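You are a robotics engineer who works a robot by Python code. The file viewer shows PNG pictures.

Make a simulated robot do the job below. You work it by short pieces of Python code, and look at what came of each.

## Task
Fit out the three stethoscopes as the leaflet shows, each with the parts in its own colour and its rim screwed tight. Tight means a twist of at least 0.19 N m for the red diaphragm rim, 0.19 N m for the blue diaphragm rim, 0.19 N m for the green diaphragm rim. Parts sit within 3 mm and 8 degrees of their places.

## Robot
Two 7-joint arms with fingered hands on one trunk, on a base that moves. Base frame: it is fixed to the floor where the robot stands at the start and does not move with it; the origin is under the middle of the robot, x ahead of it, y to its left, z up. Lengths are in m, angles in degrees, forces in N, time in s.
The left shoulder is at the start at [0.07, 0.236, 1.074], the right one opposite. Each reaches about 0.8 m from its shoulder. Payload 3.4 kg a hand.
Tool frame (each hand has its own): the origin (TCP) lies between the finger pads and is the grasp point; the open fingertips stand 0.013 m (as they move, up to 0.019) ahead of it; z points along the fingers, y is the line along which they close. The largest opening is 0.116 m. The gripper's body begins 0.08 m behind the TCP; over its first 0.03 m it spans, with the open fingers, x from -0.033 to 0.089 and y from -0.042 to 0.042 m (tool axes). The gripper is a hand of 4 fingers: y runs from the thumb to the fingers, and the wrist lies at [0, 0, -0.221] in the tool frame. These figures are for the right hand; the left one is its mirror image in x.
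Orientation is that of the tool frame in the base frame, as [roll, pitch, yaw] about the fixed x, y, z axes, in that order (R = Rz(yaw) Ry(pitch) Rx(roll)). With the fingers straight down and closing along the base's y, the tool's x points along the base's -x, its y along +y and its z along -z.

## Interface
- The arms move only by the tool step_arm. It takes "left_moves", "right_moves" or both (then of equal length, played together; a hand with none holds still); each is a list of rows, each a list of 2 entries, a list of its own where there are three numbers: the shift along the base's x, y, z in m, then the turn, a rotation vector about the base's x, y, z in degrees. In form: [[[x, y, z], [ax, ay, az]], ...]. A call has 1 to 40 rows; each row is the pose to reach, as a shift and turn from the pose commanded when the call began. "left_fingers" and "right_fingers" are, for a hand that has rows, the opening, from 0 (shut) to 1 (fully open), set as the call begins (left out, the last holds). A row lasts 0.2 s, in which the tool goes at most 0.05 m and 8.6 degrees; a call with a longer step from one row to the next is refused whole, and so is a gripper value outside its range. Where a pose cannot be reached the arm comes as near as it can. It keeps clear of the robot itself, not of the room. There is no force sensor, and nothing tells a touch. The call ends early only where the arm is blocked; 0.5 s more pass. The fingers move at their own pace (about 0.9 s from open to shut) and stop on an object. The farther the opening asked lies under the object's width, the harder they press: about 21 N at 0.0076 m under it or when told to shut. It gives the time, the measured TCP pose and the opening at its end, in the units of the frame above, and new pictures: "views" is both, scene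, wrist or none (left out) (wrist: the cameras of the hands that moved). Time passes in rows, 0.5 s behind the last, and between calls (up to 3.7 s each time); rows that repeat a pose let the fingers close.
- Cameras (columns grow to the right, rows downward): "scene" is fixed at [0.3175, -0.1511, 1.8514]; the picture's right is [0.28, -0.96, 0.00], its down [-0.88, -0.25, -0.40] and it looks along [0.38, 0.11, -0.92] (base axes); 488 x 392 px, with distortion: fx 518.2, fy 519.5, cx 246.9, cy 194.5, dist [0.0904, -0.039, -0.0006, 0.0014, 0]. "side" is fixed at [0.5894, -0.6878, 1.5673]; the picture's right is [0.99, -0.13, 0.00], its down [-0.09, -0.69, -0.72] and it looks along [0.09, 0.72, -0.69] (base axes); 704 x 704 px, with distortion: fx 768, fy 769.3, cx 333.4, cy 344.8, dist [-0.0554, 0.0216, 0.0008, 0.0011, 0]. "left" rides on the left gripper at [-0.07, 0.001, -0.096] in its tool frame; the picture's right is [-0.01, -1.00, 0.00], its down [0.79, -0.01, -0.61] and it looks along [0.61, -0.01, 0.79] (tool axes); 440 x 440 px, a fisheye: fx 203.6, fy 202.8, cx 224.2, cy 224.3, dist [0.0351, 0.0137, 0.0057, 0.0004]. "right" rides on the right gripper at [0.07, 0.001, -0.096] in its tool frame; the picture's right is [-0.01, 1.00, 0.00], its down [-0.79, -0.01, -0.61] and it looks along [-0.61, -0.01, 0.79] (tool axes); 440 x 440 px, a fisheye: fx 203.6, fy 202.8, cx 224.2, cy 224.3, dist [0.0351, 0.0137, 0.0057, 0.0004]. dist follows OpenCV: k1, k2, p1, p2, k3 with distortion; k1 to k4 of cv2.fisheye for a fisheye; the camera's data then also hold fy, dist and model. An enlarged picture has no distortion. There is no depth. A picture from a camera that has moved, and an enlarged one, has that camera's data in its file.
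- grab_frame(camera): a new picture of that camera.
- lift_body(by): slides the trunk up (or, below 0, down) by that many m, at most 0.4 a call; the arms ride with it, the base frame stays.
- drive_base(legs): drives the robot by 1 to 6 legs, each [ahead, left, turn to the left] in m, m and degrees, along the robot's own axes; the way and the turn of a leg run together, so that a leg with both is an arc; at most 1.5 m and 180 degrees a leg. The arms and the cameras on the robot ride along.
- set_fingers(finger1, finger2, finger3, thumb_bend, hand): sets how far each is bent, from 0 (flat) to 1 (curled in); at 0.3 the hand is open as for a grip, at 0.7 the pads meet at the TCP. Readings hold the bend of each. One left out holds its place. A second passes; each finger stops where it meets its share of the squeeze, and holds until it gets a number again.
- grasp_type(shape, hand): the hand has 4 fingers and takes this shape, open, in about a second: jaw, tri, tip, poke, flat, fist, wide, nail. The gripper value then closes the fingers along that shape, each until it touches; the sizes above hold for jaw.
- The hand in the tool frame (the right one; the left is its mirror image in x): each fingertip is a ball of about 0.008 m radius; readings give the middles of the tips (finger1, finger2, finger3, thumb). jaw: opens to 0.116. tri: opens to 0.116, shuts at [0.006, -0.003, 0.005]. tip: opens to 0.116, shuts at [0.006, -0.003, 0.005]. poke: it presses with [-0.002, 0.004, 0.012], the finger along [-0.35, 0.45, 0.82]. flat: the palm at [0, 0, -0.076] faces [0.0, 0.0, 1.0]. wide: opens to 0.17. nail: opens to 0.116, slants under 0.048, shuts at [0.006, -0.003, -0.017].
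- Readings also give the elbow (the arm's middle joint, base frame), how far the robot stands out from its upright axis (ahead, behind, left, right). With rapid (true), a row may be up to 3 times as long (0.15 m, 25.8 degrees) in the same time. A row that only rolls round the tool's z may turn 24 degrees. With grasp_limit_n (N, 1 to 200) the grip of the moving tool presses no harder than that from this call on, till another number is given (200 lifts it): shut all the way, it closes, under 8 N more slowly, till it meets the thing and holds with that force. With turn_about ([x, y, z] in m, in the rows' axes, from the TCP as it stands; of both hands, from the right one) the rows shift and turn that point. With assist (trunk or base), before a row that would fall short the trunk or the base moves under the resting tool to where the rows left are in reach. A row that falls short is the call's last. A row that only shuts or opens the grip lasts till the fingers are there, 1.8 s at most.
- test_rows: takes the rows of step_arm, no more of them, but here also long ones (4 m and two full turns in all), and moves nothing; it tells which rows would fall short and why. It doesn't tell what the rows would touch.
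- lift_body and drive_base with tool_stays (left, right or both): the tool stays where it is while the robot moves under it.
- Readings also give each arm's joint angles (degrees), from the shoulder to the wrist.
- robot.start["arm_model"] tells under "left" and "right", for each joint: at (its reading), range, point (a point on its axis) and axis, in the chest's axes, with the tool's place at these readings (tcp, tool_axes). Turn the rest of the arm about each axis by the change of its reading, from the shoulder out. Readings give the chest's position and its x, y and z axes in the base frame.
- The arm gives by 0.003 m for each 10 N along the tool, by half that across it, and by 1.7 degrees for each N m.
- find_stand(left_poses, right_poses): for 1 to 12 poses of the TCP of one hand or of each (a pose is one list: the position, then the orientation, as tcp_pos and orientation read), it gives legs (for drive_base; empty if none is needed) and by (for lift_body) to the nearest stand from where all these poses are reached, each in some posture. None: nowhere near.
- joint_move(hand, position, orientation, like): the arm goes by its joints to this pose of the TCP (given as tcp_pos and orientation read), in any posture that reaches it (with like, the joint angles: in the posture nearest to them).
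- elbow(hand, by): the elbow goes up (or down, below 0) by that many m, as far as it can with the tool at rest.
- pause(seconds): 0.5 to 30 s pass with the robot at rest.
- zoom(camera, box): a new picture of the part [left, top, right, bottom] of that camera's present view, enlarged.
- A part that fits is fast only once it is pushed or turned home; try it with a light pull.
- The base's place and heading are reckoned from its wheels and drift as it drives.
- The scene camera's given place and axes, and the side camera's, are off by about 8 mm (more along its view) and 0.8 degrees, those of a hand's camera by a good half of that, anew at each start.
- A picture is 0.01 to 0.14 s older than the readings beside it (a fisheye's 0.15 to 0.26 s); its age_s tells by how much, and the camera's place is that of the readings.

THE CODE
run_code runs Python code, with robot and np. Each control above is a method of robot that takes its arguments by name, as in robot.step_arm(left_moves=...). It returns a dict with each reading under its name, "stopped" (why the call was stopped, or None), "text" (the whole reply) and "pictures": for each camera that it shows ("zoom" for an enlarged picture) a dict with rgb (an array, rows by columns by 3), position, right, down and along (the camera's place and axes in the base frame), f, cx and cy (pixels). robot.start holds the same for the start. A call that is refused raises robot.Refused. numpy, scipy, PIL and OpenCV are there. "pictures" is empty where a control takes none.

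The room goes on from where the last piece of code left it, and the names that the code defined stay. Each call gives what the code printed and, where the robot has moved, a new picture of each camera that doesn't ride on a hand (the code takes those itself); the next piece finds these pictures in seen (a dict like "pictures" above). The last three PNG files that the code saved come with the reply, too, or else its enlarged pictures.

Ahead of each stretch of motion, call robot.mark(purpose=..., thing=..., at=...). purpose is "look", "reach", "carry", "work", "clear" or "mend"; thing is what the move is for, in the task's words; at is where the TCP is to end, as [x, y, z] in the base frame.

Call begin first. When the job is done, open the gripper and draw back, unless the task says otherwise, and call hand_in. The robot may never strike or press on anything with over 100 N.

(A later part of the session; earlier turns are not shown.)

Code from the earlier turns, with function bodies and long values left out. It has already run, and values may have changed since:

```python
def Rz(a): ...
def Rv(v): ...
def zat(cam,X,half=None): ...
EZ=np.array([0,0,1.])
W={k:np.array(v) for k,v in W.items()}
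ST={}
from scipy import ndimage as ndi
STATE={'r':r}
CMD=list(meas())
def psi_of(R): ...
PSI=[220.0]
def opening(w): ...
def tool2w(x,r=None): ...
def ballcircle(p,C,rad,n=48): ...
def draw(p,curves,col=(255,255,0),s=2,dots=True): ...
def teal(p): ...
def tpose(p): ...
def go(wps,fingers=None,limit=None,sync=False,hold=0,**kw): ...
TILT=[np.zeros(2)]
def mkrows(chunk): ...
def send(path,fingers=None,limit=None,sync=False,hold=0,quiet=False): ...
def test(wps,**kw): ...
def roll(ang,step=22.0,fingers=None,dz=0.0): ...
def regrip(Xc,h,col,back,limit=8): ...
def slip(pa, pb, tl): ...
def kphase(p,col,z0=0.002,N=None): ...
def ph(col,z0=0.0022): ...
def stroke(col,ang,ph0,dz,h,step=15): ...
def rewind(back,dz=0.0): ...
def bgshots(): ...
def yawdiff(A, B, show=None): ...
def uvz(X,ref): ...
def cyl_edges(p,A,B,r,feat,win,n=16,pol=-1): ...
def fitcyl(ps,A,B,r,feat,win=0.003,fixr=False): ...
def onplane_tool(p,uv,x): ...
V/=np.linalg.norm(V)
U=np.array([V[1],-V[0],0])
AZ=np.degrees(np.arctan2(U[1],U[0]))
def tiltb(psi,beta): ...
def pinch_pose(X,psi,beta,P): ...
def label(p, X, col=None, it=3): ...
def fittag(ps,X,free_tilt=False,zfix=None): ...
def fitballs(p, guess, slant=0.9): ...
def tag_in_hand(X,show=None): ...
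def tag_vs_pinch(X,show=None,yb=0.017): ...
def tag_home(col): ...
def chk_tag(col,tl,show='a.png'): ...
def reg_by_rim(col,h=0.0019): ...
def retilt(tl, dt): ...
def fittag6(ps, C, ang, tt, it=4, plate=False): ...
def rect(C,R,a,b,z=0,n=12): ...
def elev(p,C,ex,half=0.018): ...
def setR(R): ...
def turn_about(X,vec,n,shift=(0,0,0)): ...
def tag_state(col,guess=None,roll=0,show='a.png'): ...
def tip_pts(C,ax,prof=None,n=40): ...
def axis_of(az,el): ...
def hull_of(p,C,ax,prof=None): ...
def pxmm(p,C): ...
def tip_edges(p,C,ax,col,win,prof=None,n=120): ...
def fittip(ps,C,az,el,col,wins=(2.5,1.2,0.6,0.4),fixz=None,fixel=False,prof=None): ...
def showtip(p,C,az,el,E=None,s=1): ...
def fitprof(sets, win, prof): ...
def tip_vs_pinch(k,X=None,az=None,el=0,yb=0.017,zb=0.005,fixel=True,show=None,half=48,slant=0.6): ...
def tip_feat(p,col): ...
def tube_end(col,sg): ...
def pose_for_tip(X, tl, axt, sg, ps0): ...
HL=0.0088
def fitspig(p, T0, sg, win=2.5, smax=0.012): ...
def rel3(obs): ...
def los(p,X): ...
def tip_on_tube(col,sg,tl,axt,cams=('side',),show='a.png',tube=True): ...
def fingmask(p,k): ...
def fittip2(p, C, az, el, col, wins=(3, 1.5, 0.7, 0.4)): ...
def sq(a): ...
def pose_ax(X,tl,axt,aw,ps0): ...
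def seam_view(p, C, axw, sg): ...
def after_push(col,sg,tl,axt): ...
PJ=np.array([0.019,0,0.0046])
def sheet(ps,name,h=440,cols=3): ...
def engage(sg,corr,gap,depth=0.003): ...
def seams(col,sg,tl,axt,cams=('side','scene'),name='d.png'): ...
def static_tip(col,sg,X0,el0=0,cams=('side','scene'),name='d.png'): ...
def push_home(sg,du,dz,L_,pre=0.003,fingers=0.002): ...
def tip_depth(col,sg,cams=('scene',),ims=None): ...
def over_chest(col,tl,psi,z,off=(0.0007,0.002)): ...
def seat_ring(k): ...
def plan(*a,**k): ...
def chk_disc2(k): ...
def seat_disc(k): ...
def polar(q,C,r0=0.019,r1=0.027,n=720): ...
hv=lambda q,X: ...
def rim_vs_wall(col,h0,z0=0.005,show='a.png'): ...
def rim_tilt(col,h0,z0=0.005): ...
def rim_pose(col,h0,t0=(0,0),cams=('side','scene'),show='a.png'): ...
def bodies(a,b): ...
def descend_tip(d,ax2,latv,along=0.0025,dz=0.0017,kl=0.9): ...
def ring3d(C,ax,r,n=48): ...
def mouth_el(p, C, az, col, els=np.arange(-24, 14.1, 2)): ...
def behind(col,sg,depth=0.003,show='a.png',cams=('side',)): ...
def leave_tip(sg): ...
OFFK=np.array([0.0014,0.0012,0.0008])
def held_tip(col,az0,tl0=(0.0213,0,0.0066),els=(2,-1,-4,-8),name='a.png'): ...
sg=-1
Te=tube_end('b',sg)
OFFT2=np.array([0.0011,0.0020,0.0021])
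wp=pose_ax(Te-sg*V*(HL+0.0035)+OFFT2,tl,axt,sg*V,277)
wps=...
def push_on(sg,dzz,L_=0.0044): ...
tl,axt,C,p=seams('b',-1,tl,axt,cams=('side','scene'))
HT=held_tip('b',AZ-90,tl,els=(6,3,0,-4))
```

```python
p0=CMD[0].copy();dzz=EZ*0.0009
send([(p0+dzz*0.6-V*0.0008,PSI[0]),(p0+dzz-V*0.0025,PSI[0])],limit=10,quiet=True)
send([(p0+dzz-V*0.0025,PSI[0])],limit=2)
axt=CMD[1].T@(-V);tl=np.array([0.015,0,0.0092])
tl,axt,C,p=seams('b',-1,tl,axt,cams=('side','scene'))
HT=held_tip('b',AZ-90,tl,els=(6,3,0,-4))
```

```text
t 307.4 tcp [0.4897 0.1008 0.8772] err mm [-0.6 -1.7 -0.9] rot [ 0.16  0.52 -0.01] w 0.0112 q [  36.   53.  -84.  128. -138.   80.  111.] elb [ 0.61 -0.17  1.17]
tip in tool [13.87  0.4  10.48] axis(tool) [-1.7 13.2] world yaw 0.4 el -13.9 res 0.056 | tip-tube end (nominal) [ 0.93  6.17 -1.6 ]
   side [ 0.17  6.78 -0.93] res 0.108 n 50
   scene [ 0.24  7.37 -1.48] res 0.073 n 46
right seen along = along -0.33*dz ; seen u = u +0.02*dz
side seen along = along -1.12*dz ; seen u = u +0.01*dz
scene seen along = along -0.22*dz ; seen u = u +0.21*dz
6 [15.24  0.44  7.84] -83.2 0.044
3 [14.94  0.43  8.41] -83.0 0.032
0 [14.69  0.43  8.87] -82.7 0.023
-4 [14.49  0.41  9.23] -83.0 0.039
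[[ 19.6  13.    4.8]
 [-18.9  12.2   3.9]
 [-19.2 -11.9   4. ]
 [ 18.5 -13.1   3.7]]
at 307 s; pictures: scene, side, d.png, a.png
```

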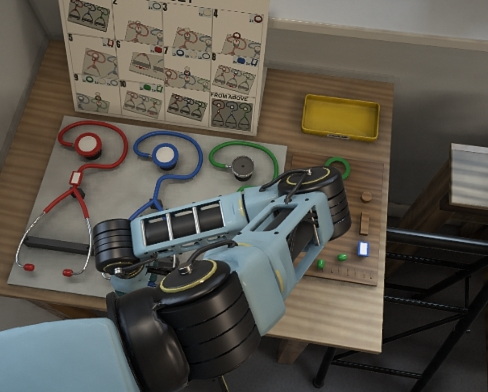

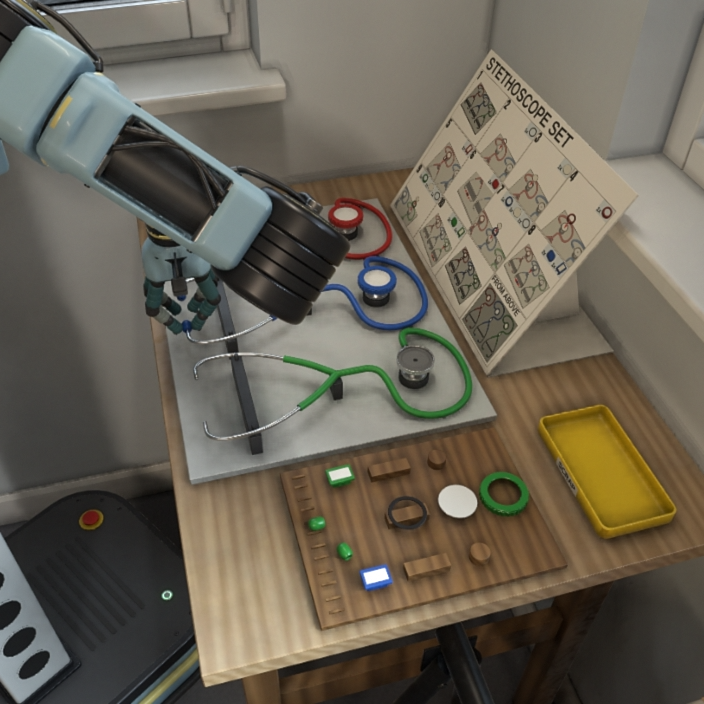

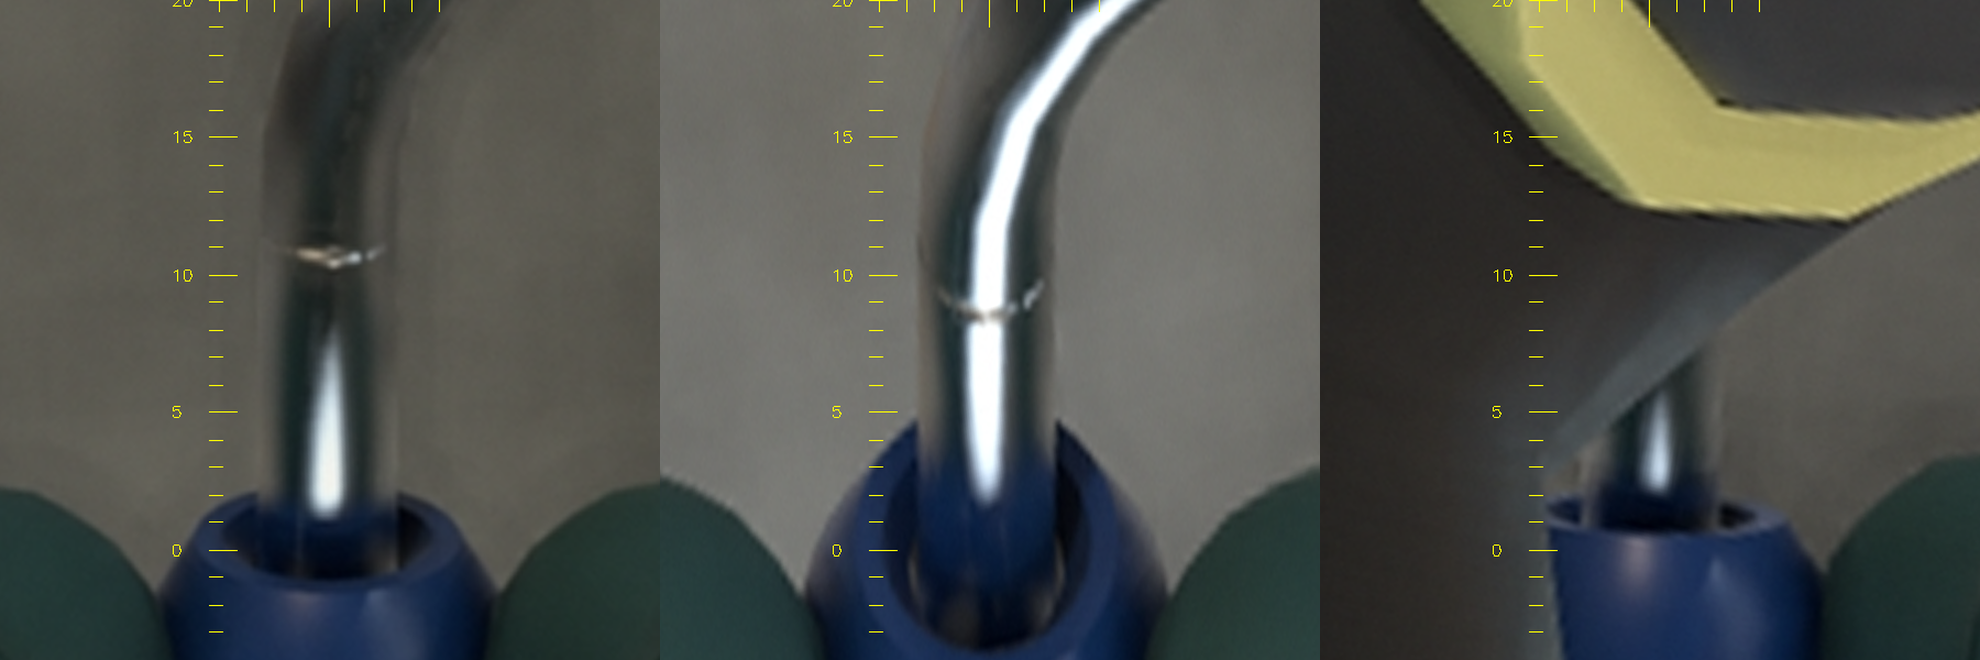

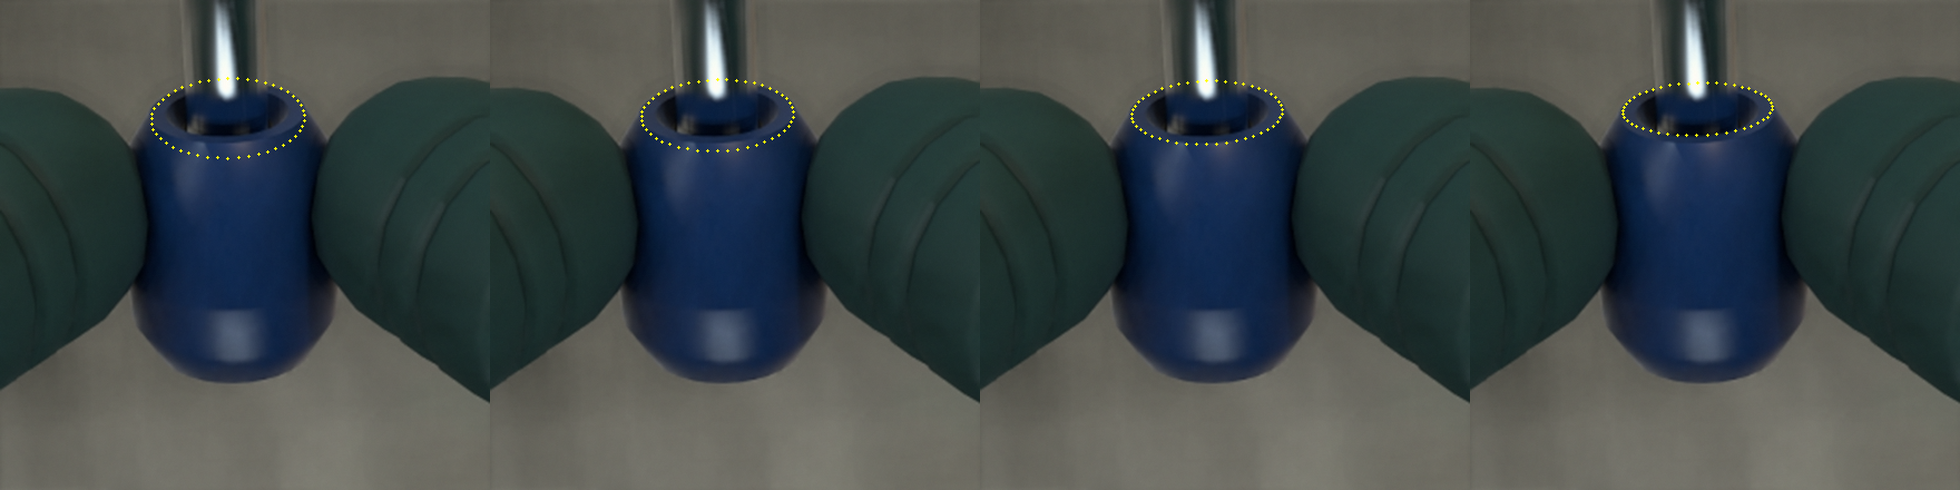

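```python
ims=[]
for cam in ('right','side','scene'):
    X0=Te+V*0.0062
    if cam=='right':
        q=zat('right',X0-V*0.006,34);Cq,az_,el_,e,E=fittip([q],tool2w([0.0147,0.0004,0.0089])[0],AZ-90,-1,'b',wins=(1.5,0.8,0.4),fixel=True)
    else:
        q=zat(cam,X0-V*0.005,{'side':18,'scene':14}[cam]);Cq,_,_,e,E=fittip2(q,X0,AZ-90,-1,'b',wins=(1.5,0.8,0.4));d_=los(q,X0);Cq=Cq+d_*(Te[2]-Cq[2])/d_[2]
    print(cam,uvz(Cq,Te).round(2),e)
    ims.append(seam_view(q,Cq,axis_of(AZ-90,-1),-1))
sheet(ims,'a.png',660,3)
```

```text
right [ 0.91  5.41 -0.14] 0.03981656002089814
side [0.12 6.17 0.  ] 0.03849773545601867
scene [0.27 6.15 0.  ] 0.10857829449212808
at 307 s; pictures: a.png
```

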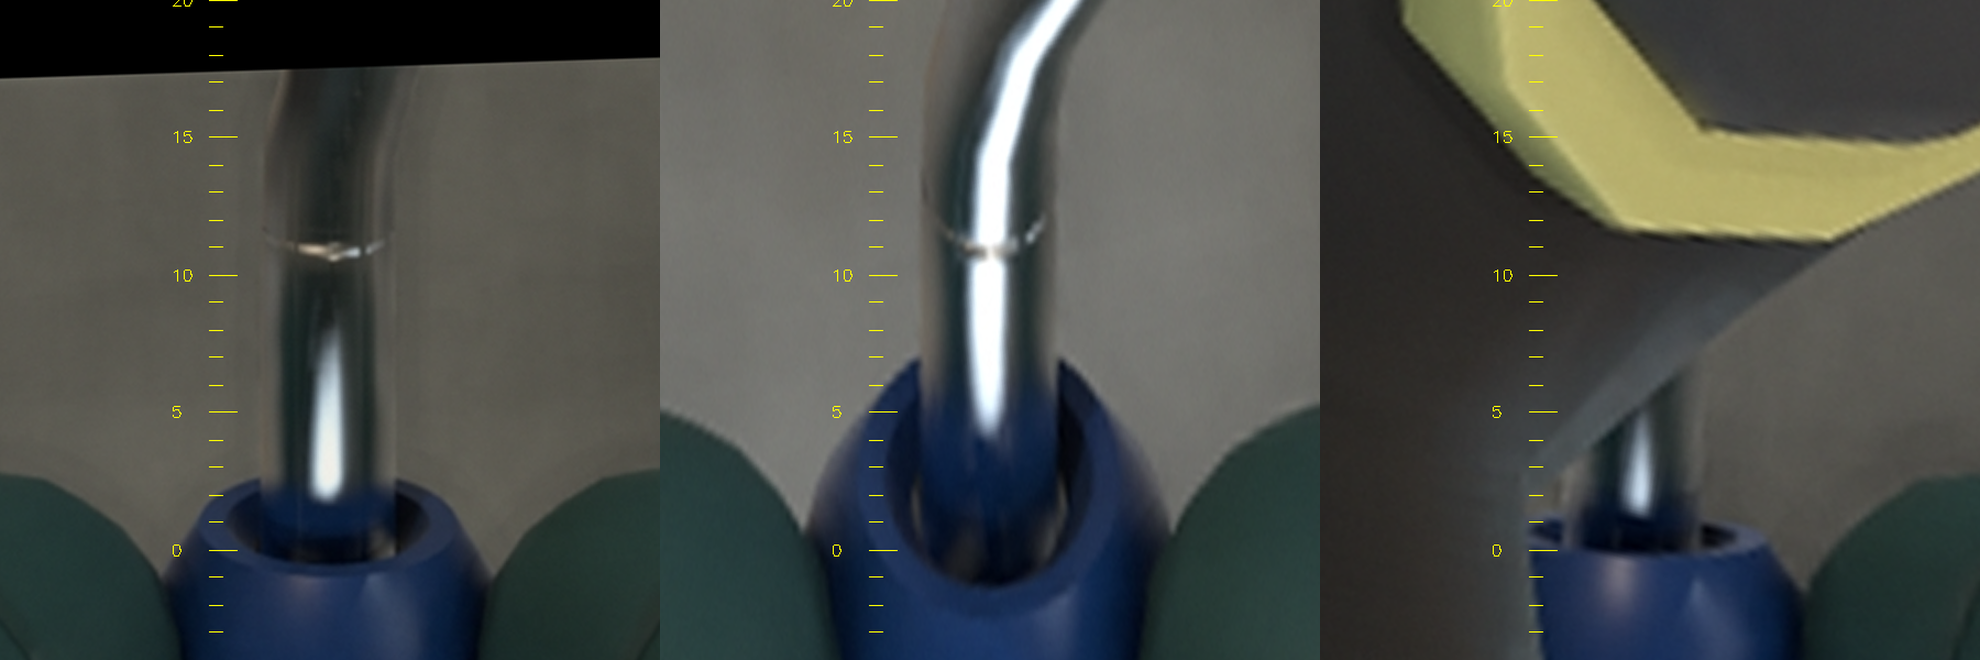

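```python
def back_off(sg,back,dz,lean):
    Xp=CMD[0]+CMD[1]@PJ;dv=-sg*V*back+EZ*dz;path=[(CMD[0].copy(),PSI[0],TILT[0].copy())]
    for f,g in ((0.25,0.36),(0.65,0.72),(0.95,0.97),(1,1)):
        Q=Rv(-sg*U*lean*g);ps,t=setR(Q@CMD[1]);ps+=360*round((PSI[0]-ps)/360);path.append((Xp+Q@(CMD[0]-Xp)+dv*f,ps,t))
    return path
path=back_off(-1,0.0232,-0.0038,20);print(path[-1])
t=robot.test_rows(right_moves=mkrows(path))['text'].split('\n')[0];print(t)
if t.startswith('every'):
    send(path,fingers=opening(0.018),limit=10)
    dB=behind('b',-1,cams=('side','scene'))
```

```text
(array([0.4877, 0.1228, 0.8805]), np.float64(276.01590129625924), array([20.2222,  2.5969]))
every row is in reach
t 309.4 tcp [0.4886 0.1216 0.8798] err mm [ 0.9 -1.2 -0.7] rot [-0.02  0.39 -0.08] w 0.0175 q [  30.   64.  -83.  132. -150.   54.  112.] elb [ 0.6  -0.22  1.19]
hand cam: tip [ 0.42  5.79 -0.27] yaw -0.3 res 0.038 tip - pinch [ -0.77 -18.79  -0.42] balls [[19.0, 17.1, 4.6], [19.0, -17.1, 4.0]]
side tip [0.1  6.08 0.05] res 0.039 n 86
scene tip [ 0.37  6.28 -0.18] res 0.124 n 94
at 309 s; pictures: scene, side, a.png
```

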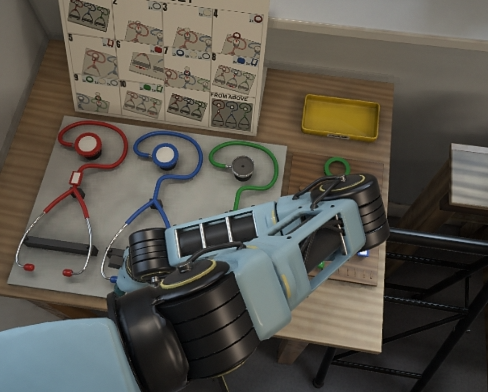

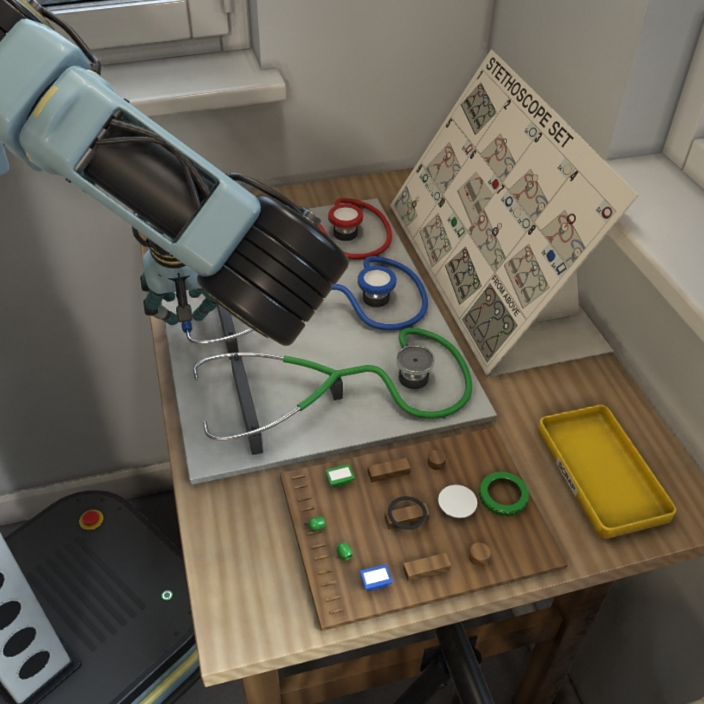

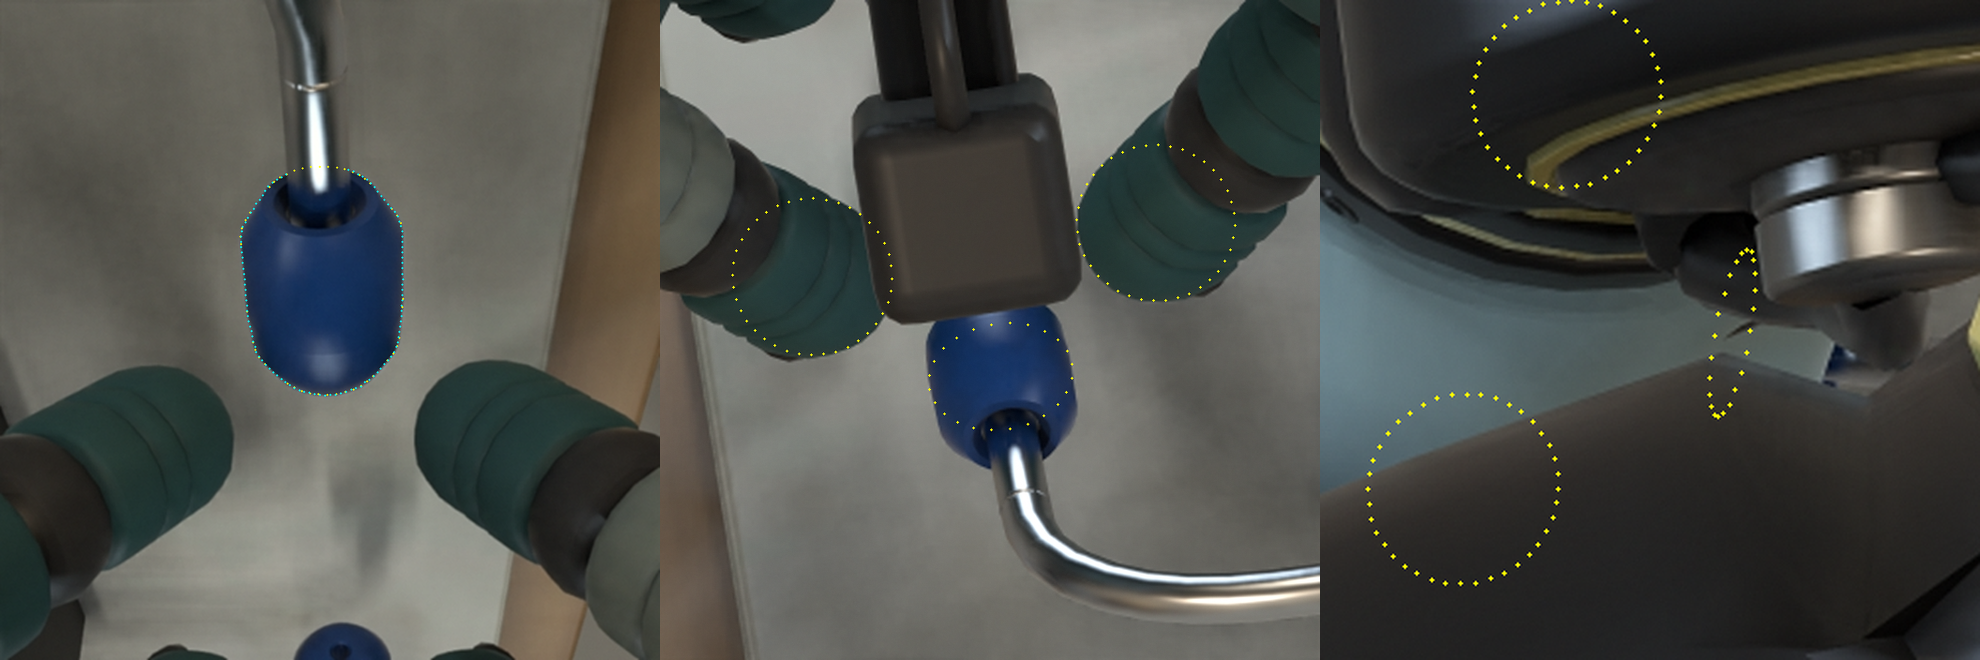

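```python
push_home(-1,-0.0007,-0.0002,0.0168,pre=0.003)
axt=CMD[1].T@(-V);tl=PJ+axt*0.013
def seam_fix(col,sg,cams=('side',),depth=0.0101,name='a.png'):
    Te=tube_end(col,sg);X0=Te+sg*V*(depth-HL);ims=[]
    q=zat('right',X0,44);Cq,az_,el_,e,E=fittip([q],X0,AZ+90*sg,0,col,wins=(3,1.5,0.8,0.4),fixel=True);print('right',uvz(Cq,Te).round(2),'yaw %.1f res %.3f'%((az_-AZ-90*sg+180)%360-180,e),'tip - pinch',uvz(Cq,tool2w(PJ)[0]).round(1))
    ims.append(seam_view(q,Cq,sg*V,sg))
    for cam in cams:
        q=zat(cam,X0+sg*V*0.005,{'side':18,'scene':14}[cam]);Cq,_,_,e,E=fittip2(q,X0,AZ+90*sg,0,col,wins=(2,1,0.4));d_=los(q,X0);Cq=Cq+d_*(Te[2]-Cq[2])/d_[2];print(cam,uvz(Cq,Te).round(2),'res %.3f n %d'%(e,len(E)))
        ims.append(seam_view(q,Cq,sg*V,sg))
    sheet(ims,name,660,len(ims));print(np.array(STATE['r']['right_fingertips'])*1000)
seam_fix('b',-1)
```

```text
t 312.1 tcp [0.4888 0.1081 0.8798] err mm [-0.4  2.1 -0.5] rot [0.47 0.44 0.02] w 0.0 q [  28.   68.  -83.  134. -151.   52.  111.] elb [ 0.6  -0.23  1.2 ]
right [-1.13  0.01 -1.08] yaw 0.6 res 0.021 tip - pinch [ -1.6 -11.9  -1.9]
side [ 0.08 -1.23  0.  ] res 0.039 n 58
[[ 19.9   3.1   4.3]
 [-19.    6.4   5.3]
 [-19.   -5.6   5.4]
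 [ 17.7  -2.6   3.2]]
at 312 s; pictures: scene, side, a.png
```

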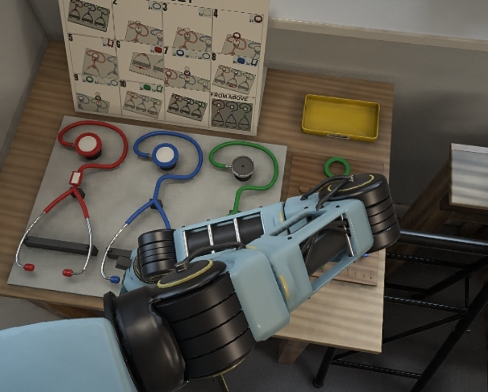

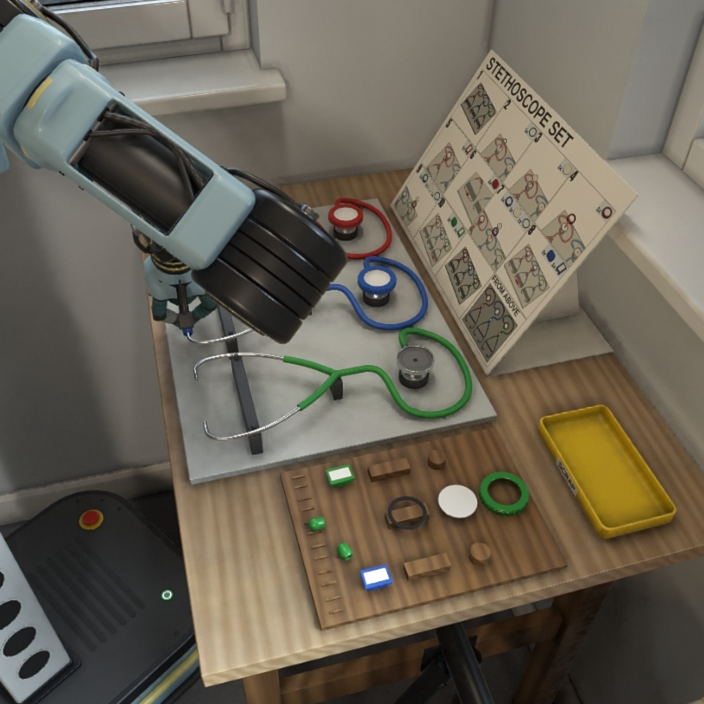

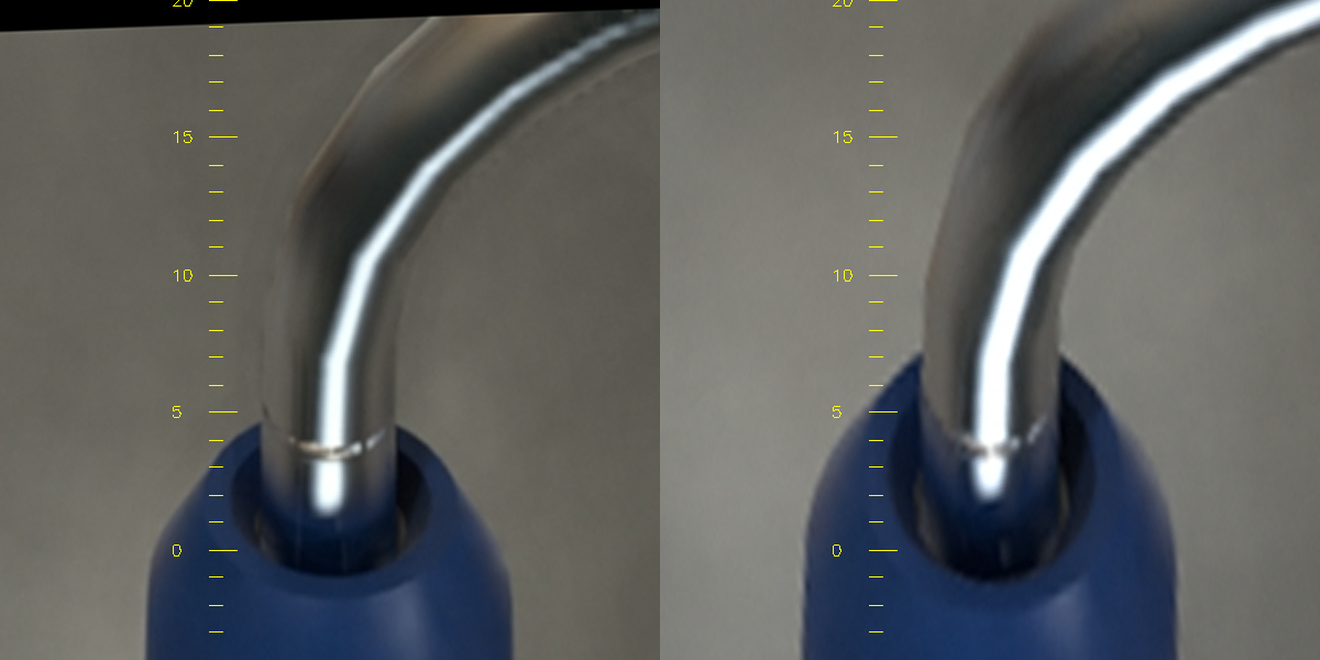

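```python
bodies(66,87)
```

```text
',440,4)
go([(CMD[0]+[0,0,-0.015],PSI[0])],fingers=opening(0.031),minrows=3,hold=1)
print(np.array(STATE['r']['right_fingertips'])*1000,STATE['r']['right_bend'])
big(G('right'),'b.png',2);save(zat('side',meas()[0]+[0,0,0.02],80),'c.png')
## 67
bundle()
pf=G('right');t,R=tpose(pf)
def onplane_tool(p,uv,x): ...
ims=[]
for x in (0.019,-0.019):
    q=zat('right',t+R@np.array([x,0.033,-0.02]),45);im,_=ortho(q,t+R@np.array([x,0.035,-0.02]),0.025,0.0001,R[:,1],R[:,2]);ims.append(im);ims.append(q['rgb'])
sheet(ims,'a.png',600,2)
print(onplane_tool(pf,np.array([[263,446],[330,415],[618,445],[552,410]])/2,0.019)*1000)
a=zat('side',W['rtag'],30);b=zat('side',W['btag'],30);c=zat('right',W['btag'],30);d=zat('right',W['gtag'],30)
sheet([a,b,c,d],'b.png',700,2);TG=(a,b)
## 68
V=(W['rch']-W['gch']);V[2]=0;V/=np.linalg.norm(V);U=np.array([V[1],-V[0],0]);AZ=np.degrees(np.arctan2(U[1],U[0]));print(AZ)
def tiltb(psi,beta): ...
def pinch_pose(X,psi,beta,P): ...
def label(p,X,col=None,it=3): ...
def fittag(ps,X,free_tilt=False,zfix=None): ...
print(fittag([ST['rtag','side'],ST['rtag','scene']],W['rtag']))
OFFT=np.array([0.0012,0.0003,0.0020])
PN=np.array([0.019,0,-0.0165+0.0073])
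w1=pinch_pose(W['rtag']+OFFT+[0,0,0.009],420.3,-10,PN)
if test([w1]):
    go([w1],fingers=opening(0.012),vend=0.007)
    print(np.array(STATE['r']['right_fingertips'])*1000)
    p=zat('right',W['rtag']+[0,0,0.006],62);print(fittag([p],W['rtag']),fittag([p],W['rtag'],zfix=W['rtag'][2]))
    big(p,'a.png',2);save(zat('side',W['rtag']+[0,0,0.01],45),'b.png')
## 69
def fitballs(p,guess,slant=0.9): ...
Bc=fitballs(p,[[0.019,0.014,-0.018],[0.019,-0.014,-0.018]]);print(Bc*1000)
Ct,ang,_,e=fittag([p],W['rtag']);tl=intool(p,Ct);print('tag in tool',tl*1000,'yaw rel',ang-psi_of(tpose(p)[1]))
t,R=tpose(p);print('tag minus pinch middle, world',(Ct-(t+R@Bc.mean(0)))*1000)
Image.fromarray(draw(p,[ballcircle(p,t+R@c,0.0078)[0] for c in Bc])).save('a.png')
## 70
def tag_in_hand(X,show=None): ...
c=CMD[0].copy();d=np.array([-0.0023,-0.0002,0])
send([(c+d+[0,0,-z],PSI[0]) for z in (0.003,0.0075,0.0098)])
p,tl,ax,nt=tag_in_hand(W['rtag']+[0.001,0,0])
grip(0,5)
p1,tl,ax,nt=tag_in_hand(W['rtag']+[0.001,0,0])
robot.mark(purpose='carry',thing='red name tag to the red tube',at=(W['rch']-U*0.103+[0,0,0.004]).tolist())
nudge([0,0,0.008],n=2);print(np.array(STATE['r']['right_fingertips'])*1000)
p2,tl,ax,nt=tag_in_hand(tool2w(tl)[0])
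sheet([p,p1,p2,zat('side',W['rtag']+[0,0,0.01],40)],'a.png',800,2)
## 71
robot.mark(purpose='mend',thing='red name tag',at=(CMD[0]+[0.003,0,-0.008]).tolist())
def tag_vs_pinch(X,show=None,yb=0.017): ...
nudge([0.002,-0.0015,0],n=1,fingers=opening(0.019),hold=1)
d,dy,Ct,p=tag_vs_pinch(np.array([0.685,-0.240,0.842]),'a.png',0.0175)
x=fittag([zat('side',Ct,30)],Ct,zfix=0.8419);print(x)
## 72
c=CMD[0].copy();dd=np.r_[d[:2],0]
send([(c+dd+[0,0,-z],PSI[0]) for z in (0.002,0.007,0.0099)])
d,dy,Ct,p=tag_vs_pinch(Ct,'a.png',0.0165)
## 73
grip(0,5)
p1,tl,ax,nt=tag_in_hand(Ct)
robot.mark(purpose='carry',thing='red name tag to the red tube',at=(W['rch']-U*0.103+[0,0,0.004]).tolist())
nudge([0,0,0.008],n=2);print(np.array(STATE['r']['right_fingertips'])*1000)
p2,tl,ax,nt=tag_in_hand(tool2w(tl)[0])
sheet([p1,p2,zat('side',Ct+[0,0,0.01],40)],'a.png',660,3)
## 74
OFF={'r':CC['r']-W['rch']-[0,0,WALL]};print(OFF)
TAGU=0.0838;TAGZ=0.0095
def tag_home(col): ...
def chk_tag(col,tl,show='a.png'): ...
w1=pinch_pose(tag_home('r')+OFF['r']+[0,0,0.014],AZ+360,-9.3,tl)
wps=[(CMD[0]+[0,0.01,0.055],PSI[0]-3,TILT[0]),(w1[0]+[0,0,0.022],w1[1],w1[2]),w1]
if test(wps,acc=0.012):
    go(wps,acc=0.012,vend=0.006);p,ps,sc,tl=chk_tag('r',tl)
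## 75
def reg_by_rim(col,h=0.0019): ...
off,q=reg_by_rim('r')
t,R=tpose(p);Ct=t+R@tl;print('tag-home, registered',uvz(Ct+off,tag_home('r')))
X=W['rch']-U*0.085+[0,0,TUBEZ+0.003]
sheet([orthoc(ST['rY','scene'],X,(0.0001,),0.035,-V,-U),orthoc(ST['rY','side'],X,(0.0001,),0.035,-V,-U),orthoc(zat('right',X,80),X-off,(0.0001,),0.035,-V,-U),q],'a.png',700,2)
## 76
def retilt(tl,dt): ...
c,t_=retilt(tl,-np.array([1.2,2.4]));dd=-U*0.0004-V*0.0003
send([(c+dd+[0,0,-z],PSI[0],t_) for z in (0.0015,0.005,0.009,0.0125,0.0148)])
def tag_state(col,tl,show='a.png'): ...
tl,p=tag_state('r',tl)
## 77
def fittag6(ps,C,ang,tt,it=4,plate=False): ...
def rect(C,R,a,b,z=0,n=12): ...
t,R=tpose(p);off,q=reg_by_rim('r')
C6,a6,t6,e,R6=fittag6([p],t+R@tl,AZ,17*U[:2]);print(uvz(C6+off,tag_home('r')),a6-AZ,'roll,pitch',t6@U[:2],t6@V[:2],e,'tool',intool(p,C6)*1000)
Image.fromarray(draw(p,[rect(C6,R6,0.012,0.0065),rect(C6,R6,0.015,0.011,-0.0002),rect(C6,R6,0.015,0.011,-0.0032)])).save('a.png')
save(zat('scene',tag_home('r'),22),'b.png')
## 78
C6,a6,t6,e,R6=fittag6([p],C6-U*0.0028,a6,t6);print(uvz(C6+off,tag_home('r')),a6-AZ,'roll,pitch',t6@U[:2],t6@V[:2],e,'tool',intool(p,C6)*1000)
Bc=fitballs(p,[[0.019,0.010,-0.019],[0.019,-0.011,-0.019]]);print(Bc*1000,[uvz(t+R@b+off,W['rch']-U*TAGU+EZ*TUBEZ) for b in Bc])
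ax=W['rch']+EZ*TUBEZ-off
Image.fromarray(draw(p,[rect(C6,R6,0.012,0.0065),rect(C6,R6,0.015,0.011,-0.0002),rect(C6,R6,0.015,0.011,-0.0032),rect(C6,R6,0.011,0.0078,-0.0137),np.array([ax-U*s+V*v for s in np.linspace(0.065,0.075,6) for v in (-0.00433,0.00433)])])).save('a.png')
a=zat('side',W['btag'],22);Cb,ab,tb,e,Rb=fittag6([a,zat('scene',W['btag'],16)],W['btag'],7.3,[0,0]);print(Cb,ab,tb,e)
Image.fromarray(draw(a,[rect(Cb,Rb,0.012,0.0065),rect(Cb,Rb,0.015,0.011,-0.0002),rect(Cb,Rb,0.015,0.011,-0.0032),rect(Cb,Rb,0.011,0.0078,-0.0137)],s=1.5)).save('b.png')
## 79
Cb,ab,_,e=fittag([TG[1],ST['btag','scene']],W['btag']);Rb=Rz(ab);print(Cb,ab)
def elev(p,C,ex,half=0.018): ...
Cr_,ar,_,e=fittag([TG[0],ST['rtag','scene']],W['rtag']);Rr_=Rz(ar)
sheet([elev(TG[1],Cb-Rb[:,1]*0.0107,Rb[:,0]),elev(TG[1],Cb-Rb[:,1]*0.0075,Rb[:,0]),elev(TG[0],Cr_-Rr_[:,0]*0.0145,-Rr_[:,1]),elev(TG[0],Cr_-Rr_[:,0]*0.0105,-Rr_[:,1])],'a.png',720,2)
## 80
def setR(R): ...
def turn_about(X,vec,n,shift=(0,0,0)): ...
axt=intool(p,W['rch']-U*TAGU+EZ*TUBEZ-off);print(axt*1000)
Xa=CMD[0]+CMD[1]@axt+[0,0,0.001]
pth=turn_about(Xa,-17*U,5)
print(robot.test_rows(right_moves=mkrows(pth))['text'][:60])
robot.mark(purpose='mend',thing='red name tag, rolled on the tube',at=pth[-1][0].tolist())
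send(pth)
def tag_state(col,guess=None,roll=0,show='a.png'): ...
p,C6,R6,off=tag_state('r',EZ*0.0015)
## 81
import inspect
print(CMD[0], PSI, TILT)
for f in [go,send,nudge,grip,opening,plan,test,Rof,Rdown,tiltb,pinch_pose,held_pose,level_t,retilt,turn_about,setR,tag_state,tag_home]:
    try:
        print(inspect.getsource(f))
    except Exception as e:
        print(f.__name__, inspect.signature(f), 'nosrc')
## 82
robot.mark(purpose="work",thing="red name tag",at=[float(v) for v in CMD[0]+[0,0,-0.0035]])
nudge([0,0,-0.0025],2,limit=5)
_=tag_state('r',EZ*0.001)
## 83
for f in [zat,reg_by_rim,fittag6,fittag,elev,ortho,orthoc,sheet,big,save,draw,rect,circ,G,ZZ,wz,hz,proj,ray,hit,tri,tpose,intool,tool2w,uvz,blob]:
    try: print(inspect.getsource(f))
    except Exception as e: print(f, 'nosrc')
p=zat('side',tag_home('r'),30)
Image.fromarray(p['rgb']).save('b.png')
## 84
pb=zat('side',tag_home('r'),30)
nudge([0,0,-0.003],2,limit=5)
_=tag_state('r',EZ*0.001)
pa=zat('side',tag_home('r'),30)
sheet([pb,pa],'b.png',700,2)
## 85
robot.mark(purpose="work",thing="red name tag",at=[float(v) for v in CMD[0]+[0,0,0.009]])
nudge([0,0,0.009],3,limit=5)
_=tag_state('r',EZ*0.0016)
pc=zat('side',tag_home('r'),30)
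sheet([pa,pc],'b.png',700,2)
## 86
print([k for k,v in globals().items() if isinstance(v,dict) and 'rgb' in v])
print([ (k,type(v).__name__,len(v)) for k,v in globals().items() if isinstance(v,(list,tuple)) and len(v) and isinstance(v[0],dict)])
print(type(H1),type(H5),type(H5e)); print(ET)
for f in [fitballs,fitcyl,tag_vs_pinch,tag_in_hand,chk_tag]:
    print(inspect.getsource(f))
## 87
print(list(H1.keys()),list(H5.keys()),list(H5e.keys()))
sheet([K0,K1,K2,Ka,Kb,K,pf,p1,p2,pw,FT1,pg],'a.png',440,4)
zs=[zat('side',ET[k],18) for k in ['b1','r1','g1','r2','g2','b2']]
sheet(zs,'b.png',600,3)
at 312 s; pictures: none, as the robot has not moved
```

```python
_teal=teal
def teal2(p):
    a=ndi.gaussian_filter(p['rgb'].astype(float),(0.7,0.7,0));t=np.minimum(a[...,1],a[...,2])-a[...,0]
    bad=(a[...,2]>1.3*a[...,1]+3)|(a[...,1]>1.35*a[...,2]+3)|(a.min(2)>120)
    return np.where(ndi.binary_dilation(bad,iterations=2),0,t)
Cb,ab,_,e=fittag([zat('side',W['btag'],24),ST['btag','scene']],W['btag']);print(Cb,ab,e)
Cb2,ab2,_,e=fittag([zat('side',W['btag'],24)],W['btag'],zfix=0.842);print(Cb2,ab2,e)
BT=-16
wh=pinch_pose(W['btag']+OFFK+EZ*(0.012-0.0012),AZ+360,BT,PJ);print(wh)
lv=leave_tip(-1)
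rest=plan([(lv[-1][0]+[0.01,-0.005,0.030],PSI[0]+4,TILT[0]*0.9),(np.array([0.60,-0.07,0.925]),325,tiltb(325,-16)),(wh[0]+[0,0.01,0.055],wh[1]-3,wh[2]),wh],lv[-1][0],PSI[0],vend=0.007,blend=0.05)
print(len(rest),[np.round(f[0],3).tolist() for f in rest])
t=robot.test_rows(right_moves=mkrows(lv+rest))['text'].split('\n')[0];print(t)
if t.startswith('every row'):
    robot.mark(purpose="clear",thing="second blue ear tip",at=[float(v) for v in lv[-1][0]])
    send(lv+rest[:1],quiet=True)
    robot.mark(purpose="reach",thing="blue name tag",at=[float(v) for v in wh[0]-EZ*0.012])
    send(rest[1:],fingers=opening(0.027),limit=5)
    def tag_pinch(X,yb=0.0215,show='a.png'):
        p=zat('right',X,66);t,R=tpose(p);Ct,ang,_,e=fittag([p],X)
        Bc=fitballs(p,[[0.019,yb,0.0046],[0.019,-yb,0.0046]],0.55);d=Ct-(t+R@Bc.mean(0));dy=(ang-psi_of(R)+90)%180-90
        print('balls',(Bc*1000).round(1).tolist(),'tag',Ct.round(4),'label-pinch uvz',uvz(d,0).round(2),'yaw %.1f'%dy,'res %.3f'%e,np.array(STATE['r']['right_fingertips'])*1000)
        if show: sheet([draw(p,[rect(Ct,Rz(ang),0.012,0.0065)]+[ballcircle(p,t+R@c,0.0078,40)[0] for c in Bc]),zat('side',X,36)],show,880,2)
        return d,dy,Ct,p
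    d,dy,Ct,p=tag_pinch(W['btag'])
```

```text
[ 0.684  -0.2979  0.8419] 7.311490074744989 0.02893955733025525
[ 0.684 -0.298  0.842] 7.348689829322211 0.016271725149191257
(array([ 0.6685, -0.2989,  0.8632]), np.float64(367.34354600267244), array([-2.0451, 15.8688]))
18 [[0.493, 0.114, 0.911], [0.504, 0.099, 0.925], [0.521, 0.07, 0.926], [0.537, 0.041, 0.926], [0.554, 0.012, 0.926], [0.57, -0.018, 0.925], [0.587, -0.047, 0.925], [0.602, -0.08, 0.925], [0.615, -0.119, 0.923], [0.628, -0.16, 0.922], [0.641, -0.2, 0.921], [0.653, -0.238, 0.92], [0.662, -0.27, 0.917], [0.668, -0.29, 0.902], [0.669, -0.295, 0.883], [0.669, -0.298, 0.87], [0.669, -0.299, 0.864], [0.669, -0.299, 0.863]]
every row is in reach
t 318.3 tcp [ 0.6672 -0.2996  0.8617] err mm [-1.3 -0.7 -1.5] rot [-0.27 -0.13 -0.46] w 0.0267 q [ 35. 100. -96.  88. -67.  47. -83.] elb [ 0.56 -0.31  1.33]
balls [[19.0, 21.3, 4.5], [19.0, -21.4, 4.2]] tag [ 0.6854 -0.2983  0.8424] label-pinch uvz [  0.74   0.31 -10.09] yaw 0.4 res 0.015 [[ 18.6  20.6   4.4]
 [-18.8  21.2   4.8]
 [-19.5 -20.9   4.9]
 [ 17.8 -21.5   5.5]]
at 318 s; pictures: scene, side, a.png
```

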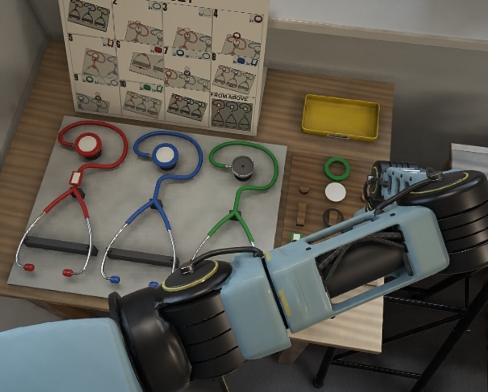

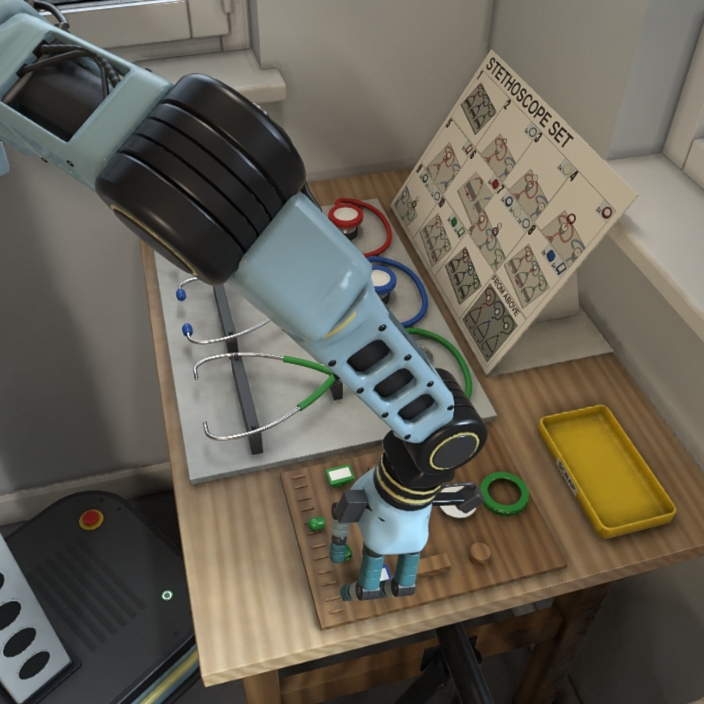

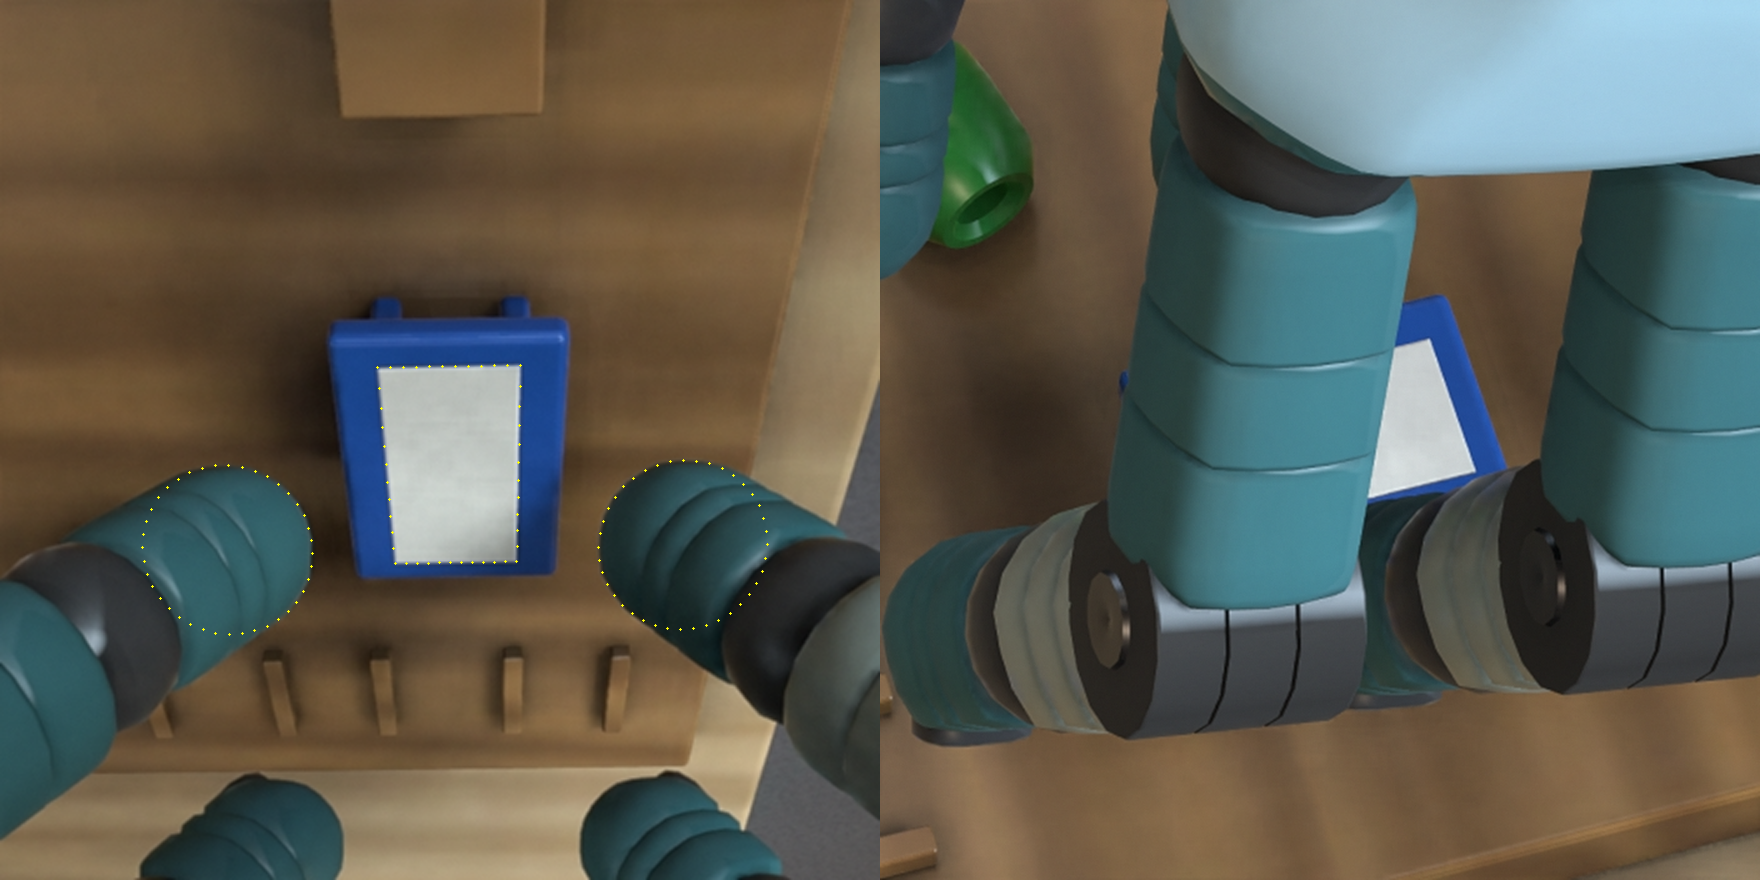

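```python
p0=CMD[0].copy();h=U*0.0005+V*0.0003;z=-0.0115
send([(p0+h*0.8+EZ*z*0.4,PSI[0]+0.3),(p0+h+EZ*z*0.8,PSI[0]+0.4),(p0+h+EZ*z*0.97,PSI[0]+0.4),(p0+h+EZ*z,PSI[0]+0.4)])
d,dy,Ct,p=tag_pinch(W['btag'])
```

```text
t 319.5 tcp [ 0.6672 -0.301   0.8503] err mm [-1.8 -2.5 -1.4] rot [-0.29 -0.14 -0.37] w 0.0267 q [ 34.  98. -96.  85. -66.  46. -85.] elb [ 0.56 -0.31  1.33]
balls [[19.0, 21.2, 4.5], [19.0, -21.3, 4.1]] tag [ 0.6853 -0.2993  0.8417] label-pinch uvz [0.06 0.85 0.2 ] yaw 0.0 res 0.024 [[ 18.6  20.6   4.4]
 [-18.8  21.2   4.8]
 [-19.5 -20.9   4.9]
 [ 17.8 -21.5   5.5]]
at 319 s; pictures: scene, side, a.png
```

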